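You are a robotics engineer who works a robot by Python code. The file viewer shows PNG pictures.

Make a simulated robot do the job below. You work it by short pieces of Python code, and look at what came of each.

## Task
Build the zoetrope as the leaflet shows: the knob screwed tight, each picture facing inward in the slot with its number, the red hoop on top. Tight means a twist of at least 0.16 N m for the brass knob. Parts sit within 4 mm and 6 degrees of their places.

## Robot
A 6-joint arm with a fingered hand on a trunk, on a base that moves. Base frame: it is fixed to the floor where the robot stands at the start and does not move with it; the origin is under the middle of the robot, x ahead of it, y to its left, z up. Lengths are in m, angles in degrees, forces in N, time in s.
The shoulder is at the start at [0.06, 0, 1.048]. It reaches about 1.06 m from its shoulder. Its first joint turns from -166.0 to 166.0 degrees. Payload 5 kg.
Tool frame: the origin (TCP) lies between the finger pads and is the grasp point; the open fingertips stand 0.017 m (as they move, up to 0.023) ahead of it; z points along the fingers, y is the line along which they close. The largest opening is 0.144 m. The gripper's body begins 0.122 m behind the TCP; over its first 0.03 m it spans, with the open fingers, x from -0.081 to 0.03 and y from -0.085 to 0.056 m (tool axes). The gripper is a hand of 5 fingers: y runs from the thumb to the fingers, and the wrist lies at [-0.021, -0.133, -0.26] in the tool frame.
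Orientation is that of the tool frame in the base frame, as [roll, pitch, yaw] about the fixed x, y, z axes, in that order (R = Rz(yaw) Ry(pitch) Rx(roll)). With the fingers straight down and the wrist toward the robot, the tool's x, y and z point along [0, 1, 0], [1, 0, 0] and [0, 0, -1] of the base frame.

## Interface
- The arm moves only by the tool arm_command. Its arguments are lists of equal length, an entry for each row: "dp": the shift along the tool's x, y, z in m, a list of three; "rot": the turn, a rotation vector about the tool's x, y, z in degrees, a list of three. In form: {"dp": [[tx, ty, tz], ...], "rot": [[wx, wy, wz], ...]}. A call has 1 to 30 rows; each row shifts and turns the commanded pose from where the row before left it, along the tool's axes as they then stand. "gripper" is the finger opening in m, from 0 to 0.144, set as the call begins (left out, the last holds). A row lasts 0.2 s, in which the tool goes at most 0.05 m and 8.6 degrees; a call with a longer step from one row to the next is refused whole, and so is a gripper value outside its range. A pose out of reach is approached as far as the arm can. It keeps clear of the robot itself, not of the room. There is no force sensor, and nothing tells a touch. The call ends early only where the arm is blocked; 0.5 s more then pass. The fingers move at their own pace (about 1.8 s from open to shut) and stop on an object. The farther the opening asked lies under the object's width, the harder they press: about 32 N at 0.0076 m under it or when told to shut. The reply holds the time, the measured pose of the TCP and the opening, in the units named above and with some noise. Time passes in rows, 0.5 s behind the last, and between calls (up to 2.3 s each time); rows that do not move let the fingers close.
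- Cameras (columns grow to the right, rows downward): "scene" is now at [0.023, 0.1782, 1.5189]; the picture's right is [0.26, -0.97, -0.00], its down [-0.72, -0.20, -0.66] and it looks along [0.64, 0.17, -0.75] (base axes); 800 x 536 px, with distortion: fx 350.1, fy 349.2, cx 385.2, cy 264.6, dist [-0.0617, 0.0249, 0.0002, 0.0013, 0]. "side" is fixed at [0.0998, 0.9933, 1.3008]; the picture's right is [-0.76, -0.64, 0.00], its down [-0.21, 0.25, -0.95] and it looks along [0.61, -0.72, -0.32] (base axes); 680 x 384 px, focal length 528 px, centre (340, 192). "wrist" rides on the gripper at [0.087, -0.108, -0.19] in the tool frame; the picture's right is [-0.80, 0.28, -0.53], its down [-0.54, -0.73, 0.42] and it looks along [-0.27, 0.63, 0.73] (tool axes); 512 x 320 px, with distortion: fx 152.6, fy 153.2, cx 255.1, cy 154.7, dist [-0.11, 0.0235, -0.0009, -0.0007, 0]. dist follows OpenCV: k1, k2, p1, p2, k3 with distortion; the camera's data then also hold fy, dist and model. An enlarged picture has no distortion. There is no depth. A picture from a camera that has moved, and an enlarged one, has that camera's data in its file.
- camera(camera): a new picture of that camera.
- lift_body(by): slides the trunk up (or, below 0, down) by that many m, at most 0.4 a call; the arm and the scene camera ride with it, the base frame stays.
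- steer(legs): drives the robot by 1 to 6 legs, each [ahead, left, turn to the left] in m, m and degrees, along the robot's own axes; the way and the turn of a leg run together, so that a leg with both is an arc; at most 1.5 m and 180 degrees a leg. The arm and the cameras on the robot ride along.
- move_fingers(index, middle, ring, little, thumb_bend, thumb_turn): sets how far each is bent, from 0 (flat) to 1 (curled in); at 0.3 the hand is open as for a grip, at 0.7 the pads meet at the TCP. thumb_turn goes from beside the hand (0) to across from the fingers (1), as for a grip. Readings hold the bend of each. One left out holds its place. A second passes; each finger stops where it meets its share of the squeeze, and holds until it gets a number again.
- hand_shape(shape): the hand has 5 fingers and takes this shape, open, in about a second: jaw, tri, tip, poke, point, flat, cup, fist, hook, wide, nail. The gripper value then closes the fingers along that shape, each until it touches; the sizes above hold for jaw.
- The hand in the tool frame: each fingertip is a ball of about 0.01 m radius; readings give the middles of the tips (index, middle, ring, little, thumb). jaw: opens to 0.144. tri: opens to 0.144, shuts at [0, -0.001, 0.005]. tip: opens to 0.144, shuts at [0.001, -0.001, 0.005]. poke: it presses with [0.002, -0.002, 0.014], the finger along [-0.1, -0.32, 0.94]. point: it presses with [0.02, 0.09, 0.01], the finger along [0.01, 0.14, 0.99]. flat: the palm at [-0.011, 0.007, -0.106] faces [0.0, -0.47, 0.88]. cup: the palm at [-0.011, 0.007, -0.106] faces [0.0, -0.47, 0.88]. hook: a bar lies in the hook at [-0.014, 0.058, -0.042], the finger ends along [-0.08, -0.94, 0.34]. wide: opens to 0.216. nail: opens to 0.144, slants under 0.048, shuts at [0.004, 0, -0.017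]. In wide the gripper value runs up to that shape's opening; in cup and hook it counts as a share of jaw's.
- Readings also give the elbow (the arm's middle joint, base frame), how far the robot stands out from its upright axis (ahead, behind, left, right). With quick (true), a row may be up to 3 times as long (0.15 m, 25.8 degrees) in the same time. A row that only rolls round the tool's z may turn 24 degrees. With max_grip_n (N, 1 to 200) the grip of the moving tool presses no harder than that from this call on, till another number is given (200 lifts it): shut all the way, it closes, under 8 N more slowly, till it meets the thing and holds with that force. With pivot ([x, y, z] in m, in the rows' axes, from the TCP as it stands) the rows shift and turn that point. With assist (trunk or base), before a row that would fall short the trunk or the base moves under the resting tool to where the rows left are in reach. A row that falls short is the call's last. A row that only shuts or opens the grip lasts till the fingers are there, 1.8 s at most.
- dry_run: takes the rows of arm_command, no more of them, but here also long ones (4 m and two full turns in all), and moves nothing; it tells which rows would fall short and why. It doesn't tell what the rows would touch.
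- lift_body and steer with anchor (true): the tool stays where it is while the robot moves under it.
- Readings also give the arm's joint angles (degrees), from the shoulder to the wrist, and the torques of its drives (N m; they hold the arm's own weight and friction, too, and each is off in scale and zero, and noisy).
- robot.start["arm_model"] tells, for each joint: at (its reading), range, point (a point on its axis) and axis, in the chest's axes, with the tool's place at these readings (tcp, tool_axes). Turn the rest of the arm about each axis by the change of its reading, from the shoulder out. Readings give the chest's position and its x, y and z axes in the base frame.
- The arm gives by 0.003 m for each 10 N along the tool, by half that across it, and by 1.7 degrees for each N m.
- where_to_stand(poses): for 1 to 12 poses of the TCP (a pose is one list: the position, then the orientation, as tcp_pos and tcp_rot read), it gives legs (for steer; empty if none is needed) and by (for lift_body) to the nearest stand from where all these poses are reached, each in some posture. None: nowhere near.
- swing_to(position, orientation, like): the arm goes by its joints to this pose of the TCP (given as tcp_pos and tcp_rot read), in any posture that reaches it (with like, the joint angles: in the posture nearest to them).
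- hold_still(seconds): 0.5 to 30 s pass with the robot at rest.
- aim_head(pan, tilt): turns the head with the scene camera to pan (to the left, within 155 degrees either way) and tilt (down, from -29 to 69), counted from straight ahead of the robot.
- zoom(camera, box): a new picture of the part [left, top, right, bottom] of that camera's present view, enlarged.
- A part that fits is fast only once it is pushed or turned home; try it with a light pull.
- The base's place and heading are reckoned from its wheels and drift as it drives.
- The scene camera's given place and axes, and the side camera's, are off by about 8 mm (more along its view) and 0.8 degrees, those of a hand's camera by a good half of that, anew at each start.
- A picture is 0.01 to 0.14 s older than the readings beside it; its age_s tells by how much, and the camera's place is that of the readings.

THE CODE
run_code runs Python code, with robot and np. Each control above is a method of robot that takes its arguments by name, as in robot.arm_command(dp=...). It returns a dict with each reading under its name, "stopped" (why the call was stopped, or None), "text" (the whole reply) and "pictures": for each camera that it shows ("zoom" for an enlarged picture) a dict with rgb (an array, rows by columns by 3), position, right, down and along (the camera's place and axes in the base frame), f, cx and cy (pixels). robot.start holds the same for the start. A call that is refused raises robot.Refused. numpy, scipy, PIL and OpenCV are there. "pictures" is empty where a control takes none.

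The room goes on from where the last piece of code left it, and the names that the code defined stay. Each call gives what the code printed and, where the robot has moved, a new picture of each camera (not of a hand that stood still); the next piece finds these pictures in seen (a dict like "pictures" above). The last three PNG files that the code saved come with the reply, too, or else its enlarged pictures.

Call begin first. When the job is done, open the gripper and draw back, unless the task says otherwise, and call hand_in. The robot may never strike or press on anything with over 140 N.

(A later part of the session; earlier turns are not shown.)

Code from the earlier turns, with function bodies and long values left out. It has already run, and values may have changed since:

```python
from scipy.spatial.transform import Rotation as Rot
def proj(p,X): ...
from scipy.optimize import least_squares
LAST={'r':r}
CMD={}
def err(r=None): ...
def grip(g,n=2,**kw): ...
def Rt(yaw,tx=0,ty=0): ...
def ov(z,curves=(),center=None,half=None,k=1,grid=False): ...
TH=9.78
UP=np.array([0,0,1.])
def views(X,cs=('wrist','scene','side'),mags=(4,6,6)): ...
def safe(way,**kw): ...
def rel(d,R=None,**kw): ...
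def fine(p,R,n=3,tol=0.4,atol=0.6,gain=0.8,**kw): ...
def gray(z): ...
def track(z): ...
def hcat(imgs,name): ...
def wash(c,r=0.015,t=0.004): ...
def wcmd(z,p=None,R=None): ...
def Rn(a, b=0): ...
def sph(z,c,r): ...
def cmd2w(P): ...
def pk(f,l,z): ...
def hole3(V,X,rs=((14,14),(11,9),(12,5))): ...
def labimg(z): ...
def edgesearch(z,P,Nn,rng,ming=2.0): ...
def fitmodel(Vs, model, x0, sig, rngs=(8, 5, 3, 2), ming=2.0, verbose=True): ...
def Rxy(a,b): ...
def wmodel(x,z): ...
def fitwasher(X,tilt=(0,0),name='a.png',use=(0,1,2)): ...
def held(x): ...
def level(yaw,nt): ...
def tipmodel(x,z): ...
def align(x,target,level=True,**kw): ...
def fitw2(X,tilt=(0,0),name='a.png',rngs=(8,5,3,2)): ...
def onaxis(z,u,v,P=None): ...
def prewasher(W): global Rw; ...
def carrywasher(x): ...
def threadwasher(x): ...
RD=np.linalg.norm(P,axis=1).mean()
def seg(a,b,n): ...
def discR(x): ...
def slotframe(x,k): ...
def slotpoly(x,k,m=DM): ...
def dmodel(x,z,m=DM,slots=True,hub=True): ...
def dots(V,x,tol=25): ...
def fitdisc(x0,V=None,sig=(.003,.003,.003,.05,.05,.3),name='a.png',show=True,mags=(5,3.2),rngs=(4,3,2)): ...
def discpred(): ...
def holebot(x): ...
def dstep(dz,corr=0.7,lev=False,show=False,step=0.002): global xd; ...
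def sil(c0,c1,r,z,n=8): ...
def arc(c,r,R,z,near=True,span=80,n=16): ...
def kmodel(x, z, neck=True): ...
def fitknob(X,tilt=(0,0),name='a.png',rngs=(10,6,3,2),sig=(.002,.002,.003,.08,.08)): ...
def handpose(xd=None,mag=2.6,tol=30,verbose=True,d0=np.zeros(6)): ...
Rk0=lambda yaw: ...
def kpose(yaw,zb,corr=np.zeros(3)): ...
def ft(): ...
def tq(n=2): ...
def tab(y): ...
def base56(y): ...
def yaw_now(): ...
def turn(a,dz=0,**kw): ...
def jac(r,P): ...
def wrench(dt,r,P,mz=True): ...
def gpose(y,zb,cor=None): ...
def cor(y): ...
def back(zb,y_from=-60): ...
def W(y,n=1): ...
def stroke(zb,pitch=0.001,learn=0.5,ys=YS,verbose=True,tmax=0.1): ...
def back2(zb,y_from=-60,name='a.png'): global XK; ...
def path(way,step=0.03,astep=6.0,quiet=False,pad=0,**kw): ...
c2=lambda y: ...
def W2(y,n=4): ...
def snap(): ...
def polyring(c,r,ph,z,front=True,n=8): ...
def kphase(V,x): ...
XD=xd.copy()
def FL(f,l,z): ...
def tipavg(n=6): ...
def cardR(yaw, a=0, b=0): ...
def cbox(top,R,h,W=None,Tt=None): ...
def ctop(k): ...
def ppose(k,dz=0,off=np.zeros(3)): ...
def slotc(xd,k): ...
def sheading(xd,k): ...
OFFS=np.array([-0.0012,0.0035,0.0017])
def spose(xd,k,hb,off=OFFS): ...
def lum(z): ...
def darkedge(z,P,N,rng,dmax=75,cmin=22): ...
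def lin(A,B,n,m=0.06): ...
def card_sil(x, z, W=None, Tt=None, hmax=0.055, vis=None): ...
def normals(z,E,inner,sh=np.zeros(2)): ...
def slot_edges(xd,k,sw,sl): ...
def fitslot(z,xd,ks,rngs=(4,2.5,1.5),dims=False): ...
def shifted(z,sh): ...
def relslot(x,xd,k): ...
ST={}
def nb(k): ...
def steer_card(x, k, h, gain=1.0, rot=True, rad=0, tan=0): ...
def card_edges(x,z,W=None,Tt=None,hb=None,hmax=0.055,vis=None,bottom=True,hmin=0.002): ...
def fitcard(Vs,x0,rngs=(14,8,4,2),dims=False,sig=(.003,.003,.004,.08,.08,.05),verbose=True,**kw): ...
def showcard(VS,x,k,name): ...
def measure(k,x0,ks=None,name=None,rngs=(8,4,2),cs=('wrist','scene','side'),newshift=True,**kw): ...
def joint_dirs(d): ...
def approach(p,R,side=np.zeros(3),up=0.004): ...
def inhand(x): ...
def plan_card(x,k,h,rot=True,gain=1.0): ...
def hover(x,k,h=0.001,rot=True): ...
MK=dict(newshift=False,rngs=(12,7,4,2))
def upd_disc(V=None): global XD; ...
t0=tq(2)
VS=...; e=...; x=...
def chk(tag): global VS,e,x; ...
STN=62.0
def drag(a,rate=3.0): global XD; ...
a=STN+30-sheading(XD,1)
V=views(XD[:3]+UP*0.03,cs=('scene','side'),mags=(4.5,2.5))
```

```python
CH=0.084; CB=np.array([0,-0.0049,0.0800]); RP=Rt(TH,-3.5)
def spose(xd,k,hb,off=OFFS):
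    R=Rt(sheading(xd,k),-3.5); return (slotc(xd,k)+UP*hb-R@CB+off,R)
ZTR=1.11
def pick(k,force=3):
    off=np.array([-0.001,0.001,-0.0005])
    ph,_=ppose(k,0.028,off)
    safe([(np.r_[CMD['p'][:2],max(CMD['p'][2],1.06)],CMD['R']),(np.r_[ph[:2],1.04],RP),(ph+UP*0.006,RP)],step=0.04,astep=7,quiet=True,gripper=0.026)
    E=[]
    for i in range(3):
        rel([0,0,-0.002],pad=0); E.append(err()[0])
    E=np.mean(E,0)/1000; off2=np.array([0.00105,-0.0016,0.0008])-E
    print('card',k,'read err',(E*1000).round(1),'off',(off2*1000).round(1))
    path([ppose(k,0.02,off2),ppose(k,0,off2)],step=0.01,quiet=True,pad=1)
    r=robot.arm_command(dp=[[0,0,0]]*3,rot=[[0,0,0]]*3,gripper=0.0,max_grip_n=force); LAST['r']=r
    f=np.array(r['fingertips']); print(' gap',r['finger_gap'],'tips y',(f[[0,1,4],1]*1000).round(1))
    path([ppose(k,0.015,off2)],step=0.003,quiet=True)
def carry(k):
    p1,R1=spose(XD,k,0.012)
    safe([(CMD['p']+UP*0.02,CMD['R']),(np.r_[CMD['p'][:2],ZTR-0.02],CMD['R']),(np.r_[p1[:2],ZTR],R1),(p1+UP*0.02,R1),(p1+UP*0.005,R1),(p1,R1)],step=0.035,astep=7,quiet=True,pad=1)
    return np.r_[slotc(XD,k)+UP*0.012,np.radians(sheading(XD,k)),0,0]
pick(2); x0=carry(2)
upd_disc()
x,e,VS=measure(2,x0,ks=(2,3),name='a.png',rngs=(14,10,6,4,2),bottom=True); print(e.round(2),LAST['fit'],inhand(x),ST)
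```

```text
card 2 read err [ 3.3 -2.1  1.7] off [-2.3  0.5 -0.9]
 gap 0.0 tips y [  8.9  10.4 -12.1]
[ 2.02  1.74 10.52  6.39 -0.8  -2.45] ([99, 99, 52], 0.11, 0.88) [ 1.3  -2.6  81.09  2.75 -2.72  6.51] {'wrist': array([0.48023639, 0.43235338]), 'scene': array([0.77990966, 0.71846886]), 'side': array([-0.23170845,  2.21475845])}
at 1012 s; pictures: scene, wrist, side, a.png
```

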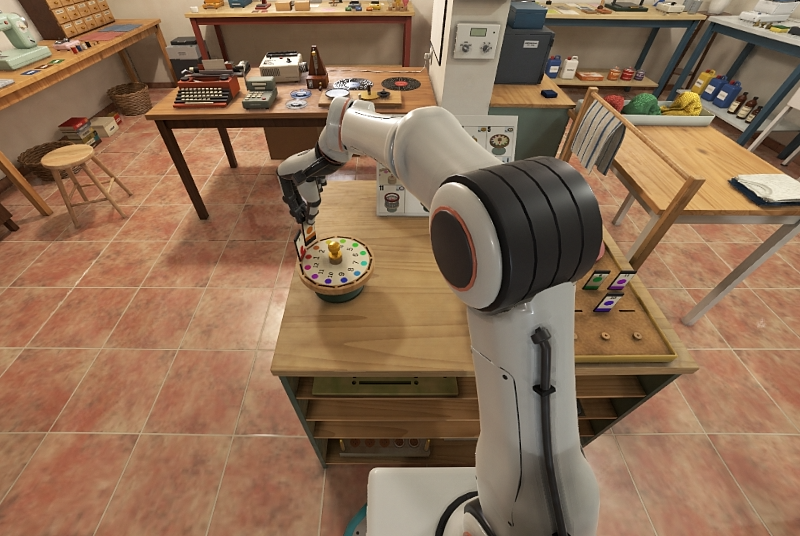

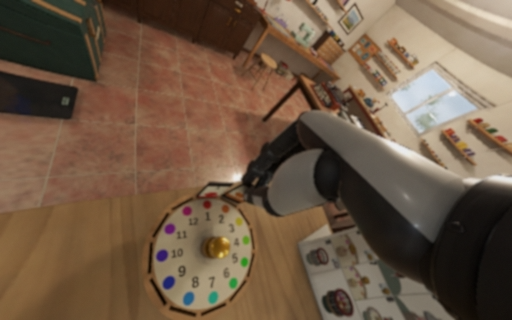

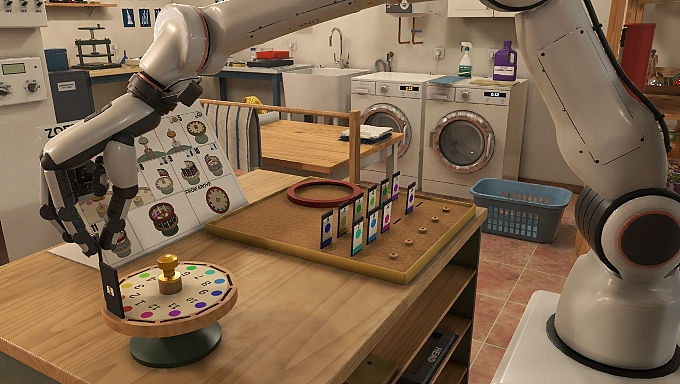

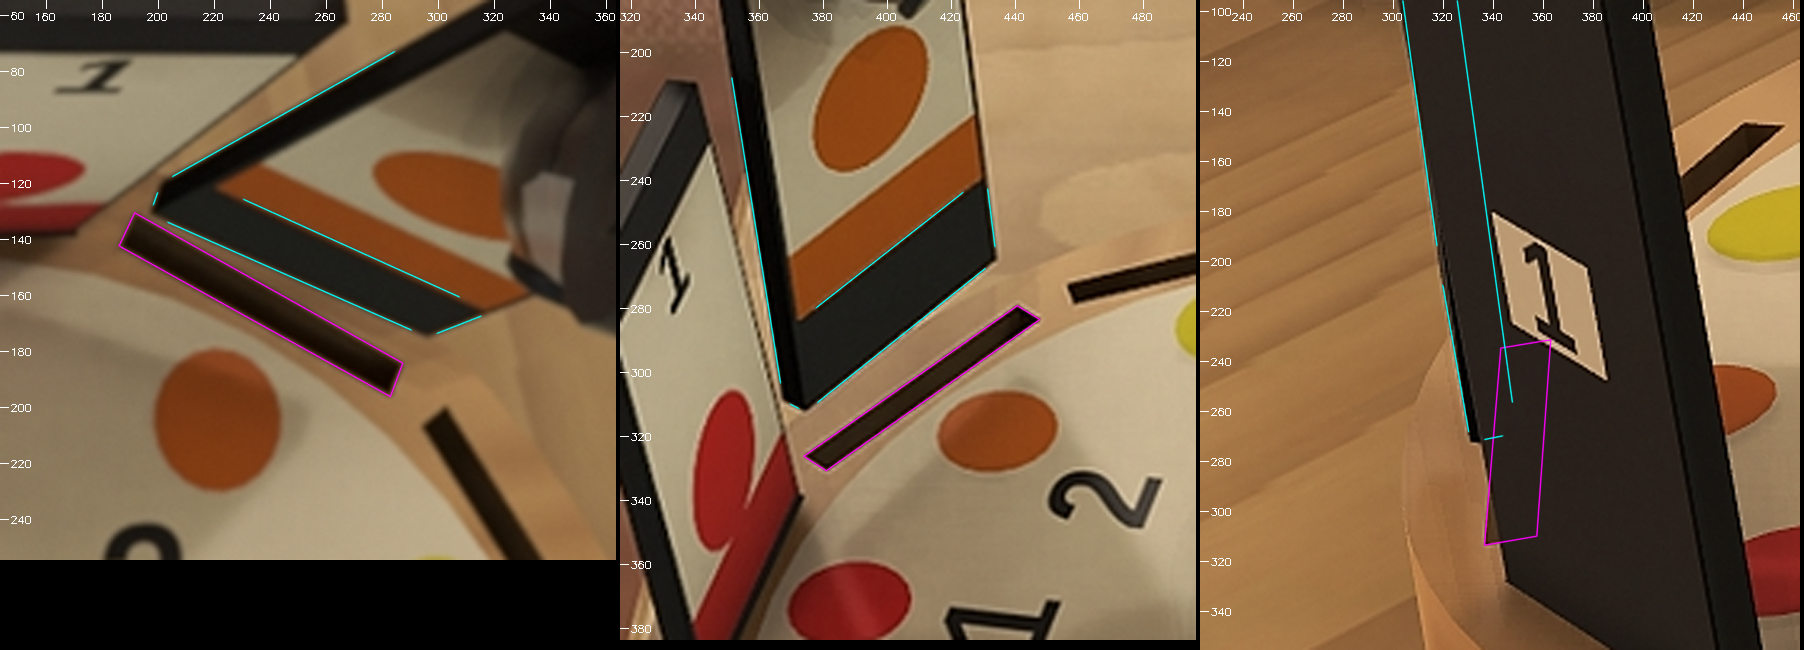

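```python
for b in (True,False):
    xx=fitcard(VS[:2],x,rngs=(4,2),bottom=b)[:6]; print(b,relslot(xx,XD,2).round(2))
C2=('wrist','scene')
def upd_disc():
    global XD
    V=views(XD[:3],cs=('scene','side'),mags=(4.5,2.8)); x0=XD.copy(); x0[2:5]=XD0[2:5]; sig=np.array([.002,.002,.0002,.003,.003,.3]); x=XD.copy()
    for it in range(2):
        D=dots(V,x)
        if len(D)<4: print('few dots',len(D)); return XD
        f=lambda y:np.r_[np.concatenate([proj(z,(x0+y*sig)[:3]+slotframe(x0+y*sig,k)[:,0]*RD)[0]-uv for z,k,uv in D]),y*0.3]
        s=least_squares(f,(x-x0)/sig,loss='cauchy',f_scale=0.4); x=x0+s.x*sig
    LAST['dots']=(len(D),round(float(np.median(abs(s.fun))),2)); XD=x; return x
XD0=np.array([0.7240,0.6404,0.9260,np.radians(-0.135),np.radians(0.33),0])
```

```text
card fit ([99, 99], 0.14, 1.0)
True [ 1.98  1.8  10.68  6.13 -1.71 -1.96]
card fit ([66, 66], 0.11, 1.0)
False [ 1.39  2.22 10.96  6.57 -0.32 -2.82]
at 1012 s; pictures: none, as the robot has not moved
```

```python
def fitcard(Vs,x0,rngs=(14,8,4,2),sig=(.003,.003,.004,.12,.08,.06),verbose=True,pinch=True,**kw):
    x0=np.array(x0[:6],float); sig=np.array(sig); x=x0.copy()
    if pinch: hp,hR=LAST['hp']; Pp=hp+hR@np.array([0,0.0006,0.0047])
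    for rng in rngs:
        D=[]; xv=x.copy()
        for z in Vs:
            E,I=card_edges(x,z,**kw)
            P,N=normals(z,E,I); s,ok=darkedge(z,P,N,rng,dmax=60); D.append((z,P+N*s[:,None],N,ok))
        def f(y):
            xx=x0+y*sig
            pr=np.full(30,(Pp-xx[:3])@cardR(*xx[3:6])[:,1]/0.0003*0.08) if pinch else []
            return np.r_[np.concatenate([((proj(z,np.concatenate(card_edges(xx,z,vis=xv,**kw)[0]))-Q)*N).sum(1)[ok] for z,Q,N,ok in D]),y*0.3,pr]
        r=least_squares(f,(x-x0)/sig,loss='cauchy',f_scale=max(0.4,rng/5),jac='3-point'); x=x0+r.x*sig
    n=sum(int(d[3].sum()) for d in D)
    LAST['fit']=([int(d[3].sum()) for d in D],round(float(np.median(abs(r.fun[:n]))),2),round(float(np.mean(abs(r.fun[:n])<0.6)),2))
    if verbose: print('card fit',LAST['fit'])
    return x
for b in (True,False):
    xx=fitcard(VS[:2],x,rngs=(4,2),bottom=b)[:6]; print(b,relslot(xx,XD,2).round(2))
def vis_slots(k): return [j for j in (k+1,k+2) if j<=12]
def insert(k,x,e,tries=8):
    ks=vis_slots(k)
    MK=dict(newshift=False,rngs=(12,7,4,2),cs=C2,ks=ks)
    for it in range(tries):
        rot=abs(e[3])>0.4 or abs(e[4])>1.2 or abs(e[5])>0.8
        big=abs(e[3])>2 or np.abs(e[4:]).max()>2
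        xn=hover(x,k,0.003 if big else 0.0012,rot); x,e,VS=measure(k,xn,**MK); print(' ',it,LAST['r']['time'],rot,e.round(2),LAST['fit'])
        if abs(e[0])+abs(e[3])*0.33<0.5 and abs(e[1])<0.4 and e[2]<3.6:
            d=e[2]/1000+0.0018; rel([0,0,-d],step=0.0012); x[2]-=d*0.7
            upd_disc(); x,e,VS=measure(k,x,hmin=0.005,**MK); print('   dip',e.round(2),LAST['fit'])
            if e[2]<-1.0 and abs(e[0])<1: return True,x,e,VS
            rel([0,0,0.004]); x[2]+=0.0025; upd_disc(); x,e,VS=measure(k,x,**MK); print('   up',e.round(2))
    return False,x,e,VS
x=xx; e=relslot(x,XD,2)
ok,x,e,VS=insert(2,x,e); print(ok); showcard(VS,x,2,'a.png')
```

```text
card fit ([99, 99], 0.12, 0.99)
True [ 2.02  1.76 10.59  6.2  -1.37 -2.16]
card fit ([66, 66], 0.13, 1.0)
False [ 1.44  2.19 10.97  6.53 -0.48 -2.72]
  0 1013.1 True [ 0.63  0.04  2.84  0.13 -0.27  0.27] ([66, 66], 0.09, 1.0)
  1 1014.0 False [-0.05 -0.7   1.51  0.18 -0.25  0.23] ([66, 66], 0.15, 1.0)
  2 1015.1 False [-0.21 -0.14  0.88  0.14 -0.44  0.33] ([66, 66], 0.07, 1.0)
   dip [-0.64  0.14 -1.08  0.24 -0.27  0.29] ([66, 66], 0.09, 1.0)
True
at 1016 s; pictures: scene, wrist, side, a.png
```

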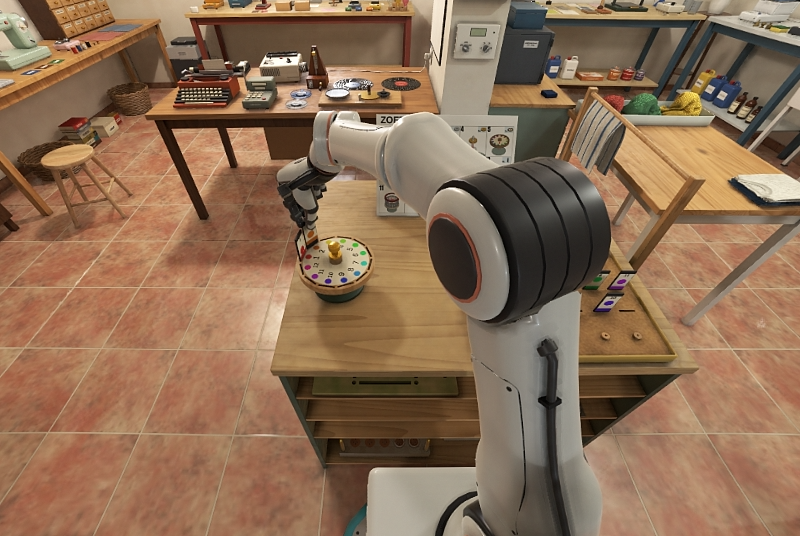

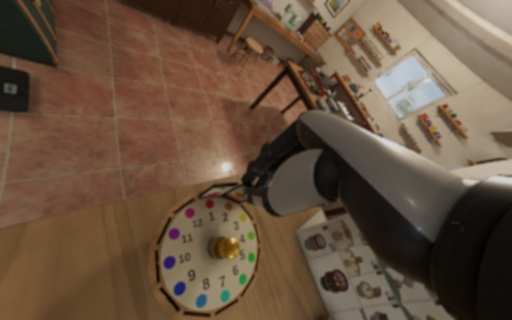

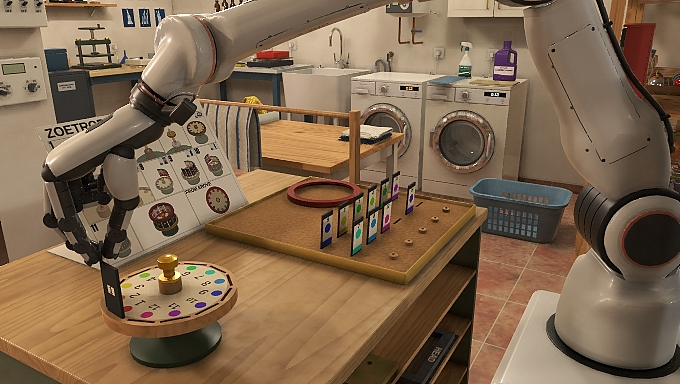

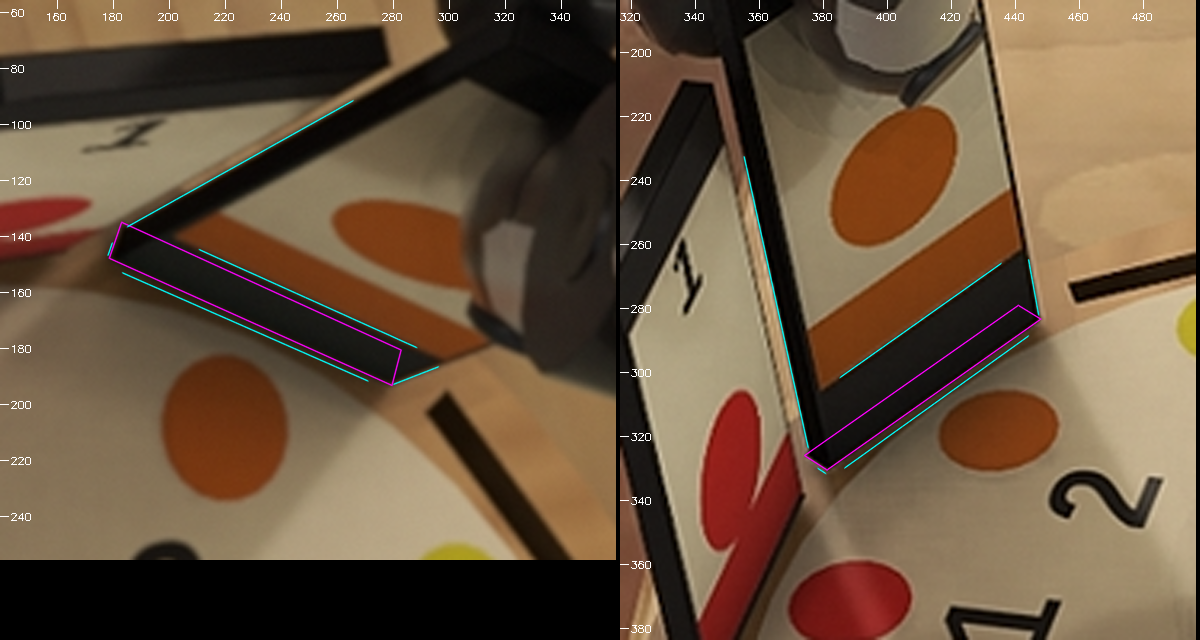

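```python
def seat(k,x,e):
    MK=dict(newshift=False,rngs=(12,7,4,2),cs=C2,ks=vis_slots(k))
    t0=np.array(LAST['r']['joint torques'])
    for d in (0.002,0.005,0.004,None):
        if d is None: d=np.clip(e[2]/1000+0.0138,0,0.004)
        h0=e[2]; rel([0,0,-d],step=0.002); x[2]-=d; x[2]=max(x[2],XD[2]-0.0133); upd_disc()
        x,e,VS=measure(k,x,hmin=max(0.005,-(x[2]-XD[2])+0.003),**MK); print('   seat',e.round(2),LAST['fit'],'Fz',wrench(np.array(LAST['r']['joint torques'])-t0,LAST['r'],CMD['p'],False)[2].round(1))
        if e[2]>-11.5 and h0-e[2]<d*1000*0.5: return False,x,e,VS
    return e[2]<-12,x,e,VS
def finish(k,turn=True):
    rel([0,0,0.0008])
    if turn:
        upd_disc(); drag(STN+30-sheading(XD,k)+0.7)
    r=robot.arm_command(dp=[[0,0,0]]*2,rot=[[0,0,0]]*2,gripper=0.026); LAST['r']=r
    rel([0,0,0.035],step=0.01,pad=1); upd_disc(); print('disc',np.degrees(XD[3:]).round(2),(XD[:3]*1000).round(2),LAST['dots'],'next slot at',sheading(XD,k%12+1).round(1))
ok,x,e,VS=seat(2,x,e); showcard(VS,x,2,'a.png')
if ok:
    finish(2)
    V=views(XD[:3]+UP*0.03,cs=('scene','side'),mags=(4.5,2.5)); hcat([ov(z,[]) for z in V],'b.png')
```

```text
seat [-0.35  0.2  -2.87  0.29  0.27  0.04] ([66, 66], 0.1, 1.0) Fz 0.7
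   seat [-0.37  0.61 -8.58  0.5   0.02 -0.23] ([54, 54], 0.13, 0.95) Fz 1.3
   seat [ -0.2    0.05 -12.38   0.34  -0.13   0.06] ([54, 54], 0.09, 1.0) Fz 0.2
   seat [  0.08  -0.1  -13.1    0.14  -0.96  -0.04] ([54, 54], 0.16, 1.0) Fz 0.2
disc [ -0.16   0.32 122.37] [724.48 640.35 926.04] (17, 0.12) next slot at 62.4
at 1026 s; pictures: scene, wrist, side, a.png, b.png
```

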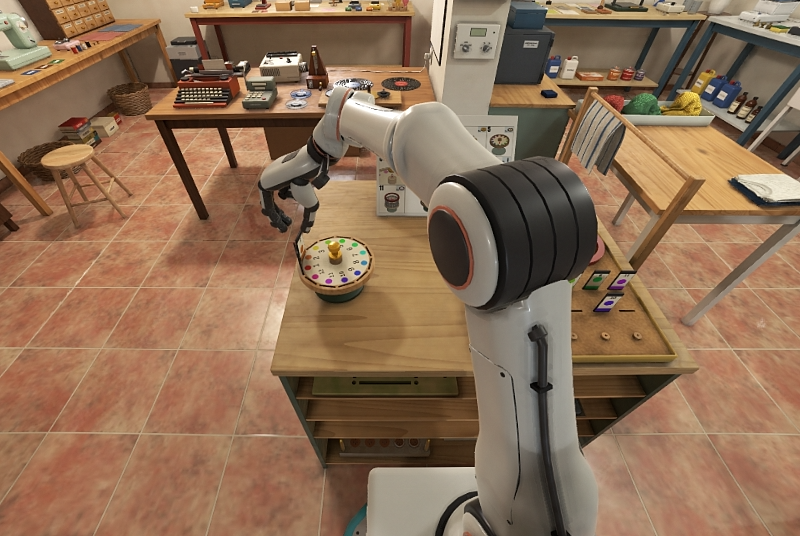

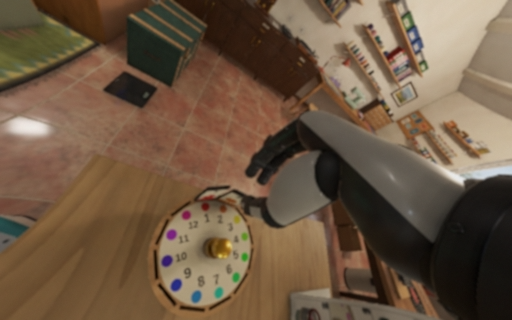

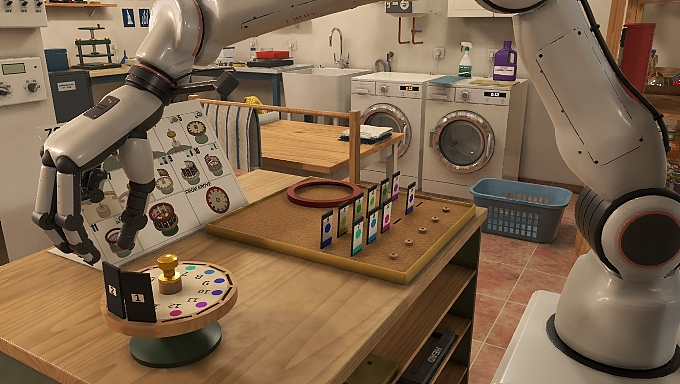

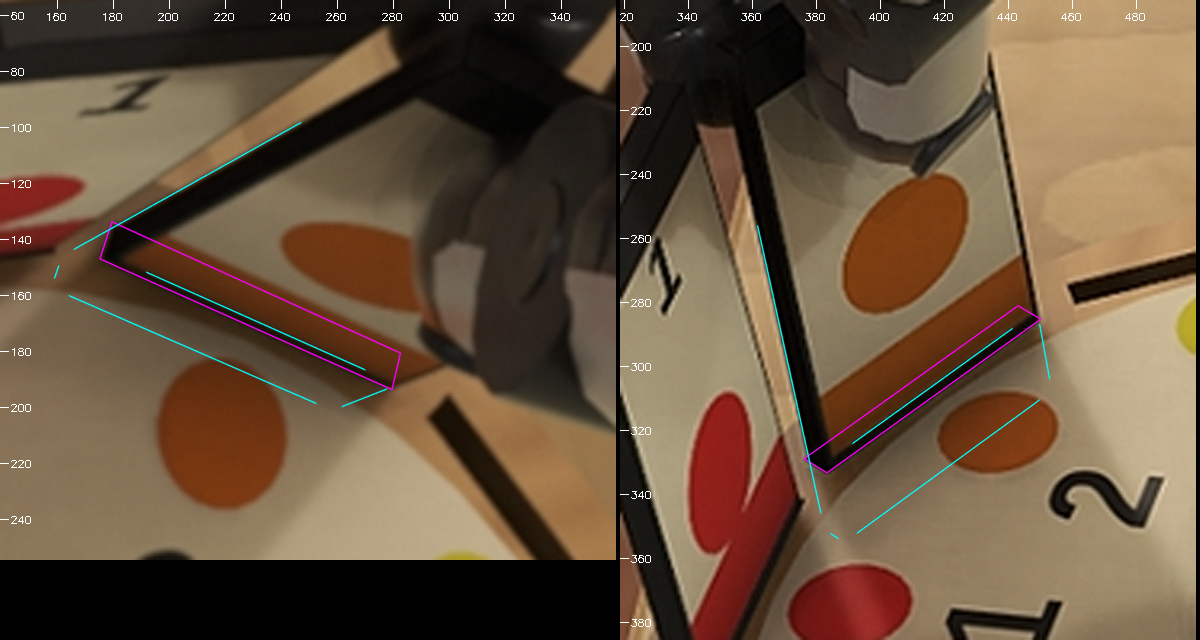

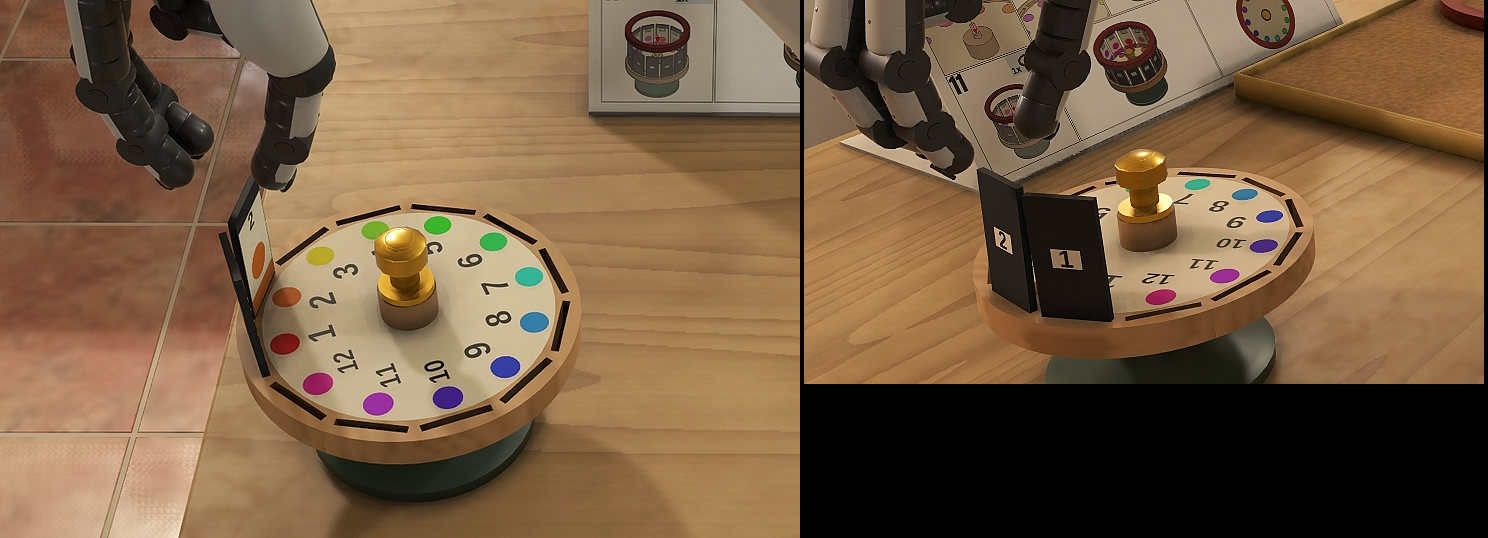

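```python
def do_card(k,turn=True):
    global x,e,VS
    pick(k); x0=carry(k); upd_disc()
    x,e,VS=measure(k,x0,ks=[k]+vis_slots(k),rngs=(14,10,6,4,2),bottom=True,cs=C2); print(' first',e.round(2),LAST['fit'],inhand(x),{c:ST[c].round(1).tolist() for c in C2})
    showcard(VS,x,k,'a.png')
    if min(LAST['fit'][0])<60 or LAST['fit'][2]<0.8 or not 7<e[2]<16: print('BAD first fit'); return False
    ok,x,e,VS=insert(k,x,e)
    if not ok: showcard(VS,x,k,'b.png'); print('not entered'); return False
    ok,x,e,VS=seat(k,x,e); showcard(VS,x,k,'b.png')
    if not ok: print('not seated'); return False
    finish(k,turn)
    V=views(XD[:3]+UP*0.03,cs=('scene','side'),mags=(4.5,2.5)); hcat([ov(z,[]) for z in V],'c.png')
    return True
print(do_card(3))
```

```text
card 3 read err [ 2.1 -2.8  1.1] off [-1.1  1.2 -0.3]
 gap 0.0 tips y [  8.4   7.8 -13.6]
 first [ 2.45  1.86 11.49  0.63 -2.33 -2.49] ([84, 68], 0.2, 0.81) [ 1.   -3.09 80.91  1.34 -2.57  0.62] {'wrist': [-0.0, 0.5], 'scene': [0.4, 1.0]}
  0 1043.4 True [-1.78  0.94  3.98 -0.98  1.9   0.29] ([58, 63], 0.17, 0.81)
  1 1044.4 True [ 0.36 -0.1   1.26  0.01 -0.78 -0.34] ([66, 58], 0.14, 0.73)
   dip [-0.31  0.41  0.93 -2.02 -0.65 -2.43] ([66, 66], 0.16, 1.0)
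   up [ 0.03  0.33  2.39 -1.94  0.63 -1.95]
  2 1046.9 True [-0.04 -0.24  1.16 -0.13 -0.17 -0.03] ([66, 66], 0.13, 1.0)
   dip [-0.55  0.08 -1.34 -0.1   0.14 -0.08] ([66, 66], 0.08, 1.0)
   seat [-0.55  0.28 -4.12 -0.08  0.23  0.04] ([66, 66], 0.06, 1.0) Fz 0.8
   seat [-0.53  0.3  -8.27  0.34 -0.36 -0.29] ([54, 54], 0.12, 1.0) Fz 0.3
   seat [ -0.27   0.23 -13.     0.18  -0.02   0.09] ([54, 54], 0.1, 1.0) Fz 0.2
   seat [  0.01   0.11 -13.09   0.17  -1.21   0.09] ([54, 54], 0.14, 1.0) Fz -0.3
disc [ -0.15   0.31 152.74] [724.45 640.43 926.17] (12, 0.1) next slot at 62.7
True
at 1057 s; pictures: scene, wrist, side, a.png, b.png, c.png
```

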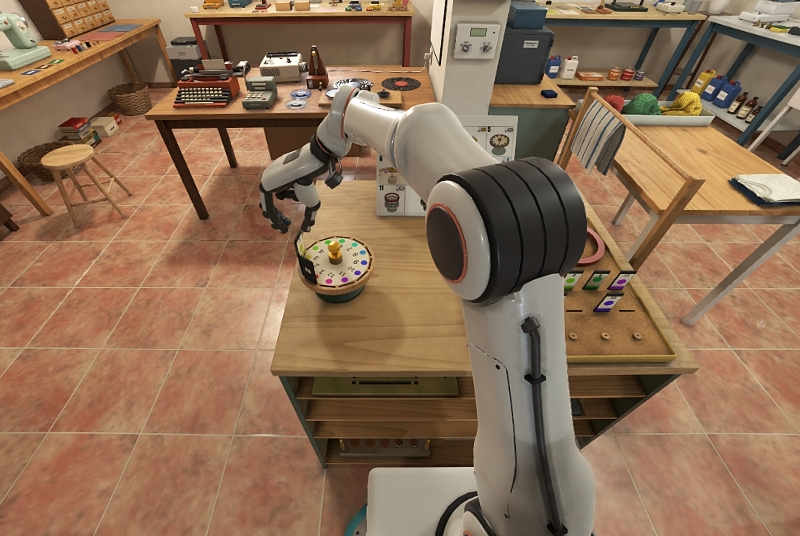

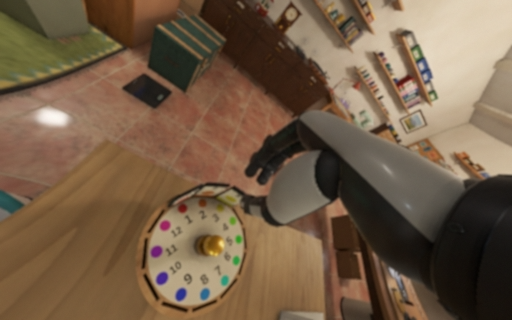

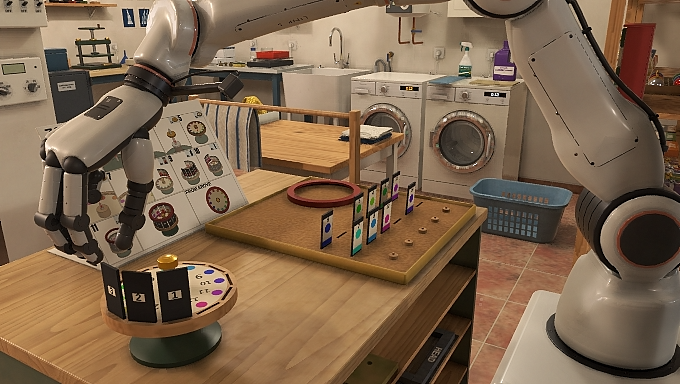

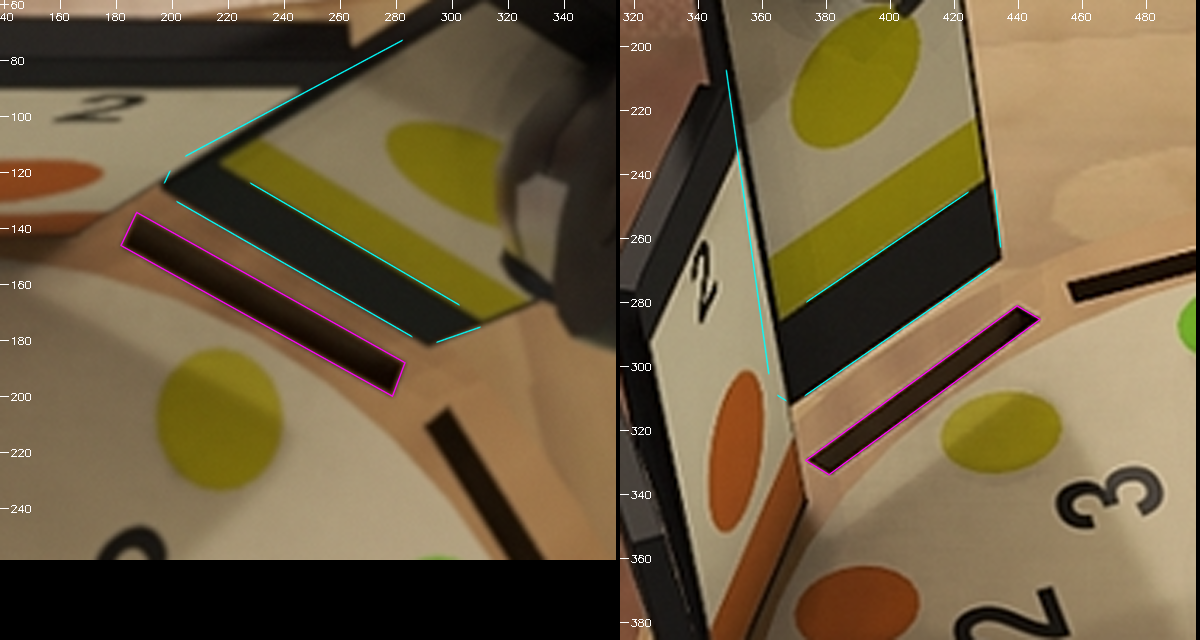

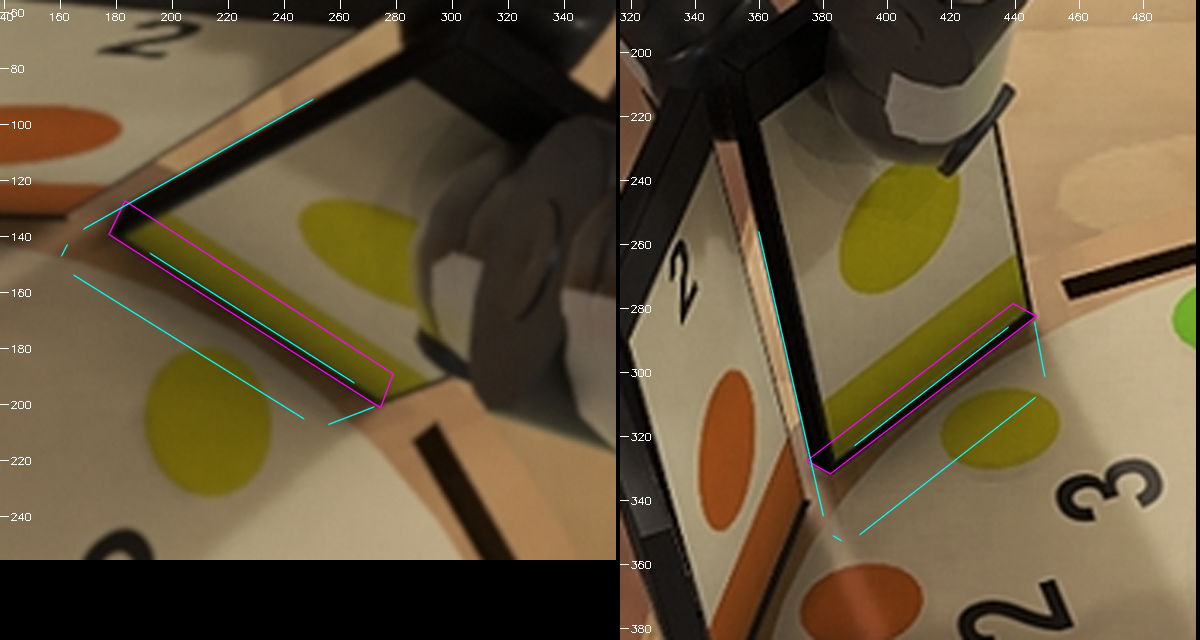

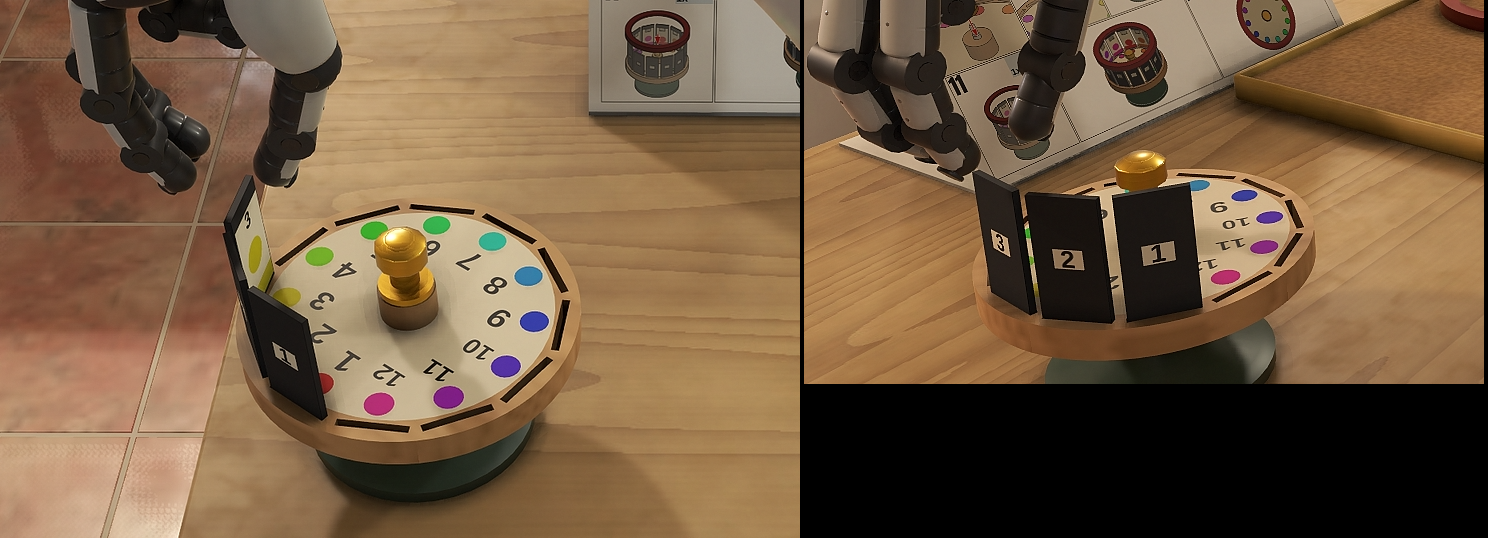

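```python
def carry(k,hb=0.012,dr=-0.002,dt=-0.003):
    p1,R1=spose(XD,k,hb); p1=p1+slotframe(XD,k)@np.array([dr,dt,0.0])
    safe([(CMD['p']+UP*0.02,CMD['R']),(np.r_[CMD['p'][:2],ZTR-0.02],CMD['R']),(np.r_[p1[:2],max(ZTR,p1[2]+0.02)],R1),(p1+UP*0.02,R1),(p1+UP*0.005,R1),(p1,R1)],step=0.035,astep=7,quiet=True,pad=1)
    return np.r_[slotc(XD,k)+slotframe(XD,k)@np.array([dr+0.002,dt+0.002,hb-0.001]),np.radians(sheading(XD,k)),0,0]
BIAS=np.array([-0.00015,0.0,0])
def plan_card(x,k,h,rot=True,gain=1.0):
    Rs=slotframe(XD,k); tgt=slotc(XD,k)+Rs@(np.array([0,0,h])+BIAS)
    Rw=np.stack([Rs[:,1],Rs[:,0],Rs[:,2]],1); Rc=cardR(*x[3:6])
    dR=Rw@Rc.T if rot else np.eye(3)
    d=tgt-x[:3]; d[:2]*=gain; nb_=x[:3]+d
    xn=x.copy(); xn[:3]=nb_
    if rot: xn[3]=np.radians(sheading(XD,k)); xn[4:6]=0
    return nb_+dR@(CMD['p']-x[:3]),dR@CMD['R'],xn
for k in (4,5):
    if not do_card(k): break
```

```text
card 4 read err [ 2.3 -1.7  3.5] off [-1.3  0.1 -2.7]
 gap 0.0018 tips y [  9.   10.  -13.4]
 first [ 1.98 -0.93 14.22  0.18 -1.98 -0.72] ([99, 99], 0.09, 1.0) [ 1.54 -2.45 78.42  1.68 -1.13  0.52] {'wrist': [-0.1, 0.3], 'scene': [0.5, 1.1]}
  0 1076.1 True [-2.39  0.94  1.48  0.42  1.07 -1.14] ([66, 66], 0.1, 0.99)
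  1 1077.2 True [-1.34  0.19  0.93  0.14  0.37 -0.  ] ([66, 66], 0.12, 1.0)
  2 1078.1 False [ 0.39 -0.02  1.57  0.24  0.5  -0.12] ([66, 66], 0.14, 1.0)
   dip [-0.3   0.06 -1.72  0.3   1.05 -0.15] ([66, 66], 0.12, 1.0)
   seat [-0.41  0.07 -4.31  0.36  1.19 -0.18] ([66, 66], 0.14, 1.0) Fz 0.4
   seat [-0.58  0.34 -8.71  0.35  1.4  -0.19] ([54, 54], 0.11, 1.0) Fz 0.0
   seat [ -0.25  -0.07 -12.94   0.33   0.77  -0.28] ([54, 54], 0.05, 1.0) Fz 0.0
   seat [ -0.39   0.01 -12.74   0.35   0.84  -0.37] ([54, 54], 0.06, 1.0) Fz 0.5
disc [ -0.15   0.26 181.91] [724.53 640.62 925.97] (7, 0.05) next slot at 61.9
card 5 read err [ 1.8 -2.1  1.9] off [-0.7  0.5 -1.1]
 gap 0.0018 tips y [  8.7   9.  -13. ]
 first [-3.12 -3.74 13.67 -2.66  1.04  0.7 ] ([75, 99], 0.07, 1.0) [-1.27 -6.59 78.29  4.75  0.52 -2.41] {'wrist': [-0.4, 0.4], 'scene': [0.4, 1.0]}
  0 1105.7 True [-0.58  0.74  3.58  0.21  0.95 -0.76] ([66, 66], 0.08, 1.0)
  1 1106.8 False [-0.04  0.62 -0.09  1.05  0.15 -1.42] ([66, 66], 0.11, 0.78)
  2 1107.7 True [ 1.48  2.62  1.36  1.7  -0.46 -1.55] ([63, 65], 0.18, 0.8)
  3 1108.7 True [-0.62 -0.49  1.53  0.03  0.07  0.14] ([66, 66], 0.16, 0.77)
  4 1109.6 False [ 0.07 -0.72  0.87 -0.16 -0.22  0.32] ([66, 66], 0.18, 0.99)
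  5 1110.6 False [ 0.45  0.03  1.7  -0.17 -0.35  0.36] ([66, 66], 0.12, 1.0)
  6 1111.4 False [-1.66 -1.29  0.8  -2.18  0.46  1.45] ([66, 66], 0.16, 0.79)
  7 1112.6 True [-1.18  0.02  3.07 -0.4   0.2   0.01] ([66, 66], 0.18, 0.99)
not entered
at 1113 s; pictures: scene, wrist, side, c.png, a.png, b.png
```

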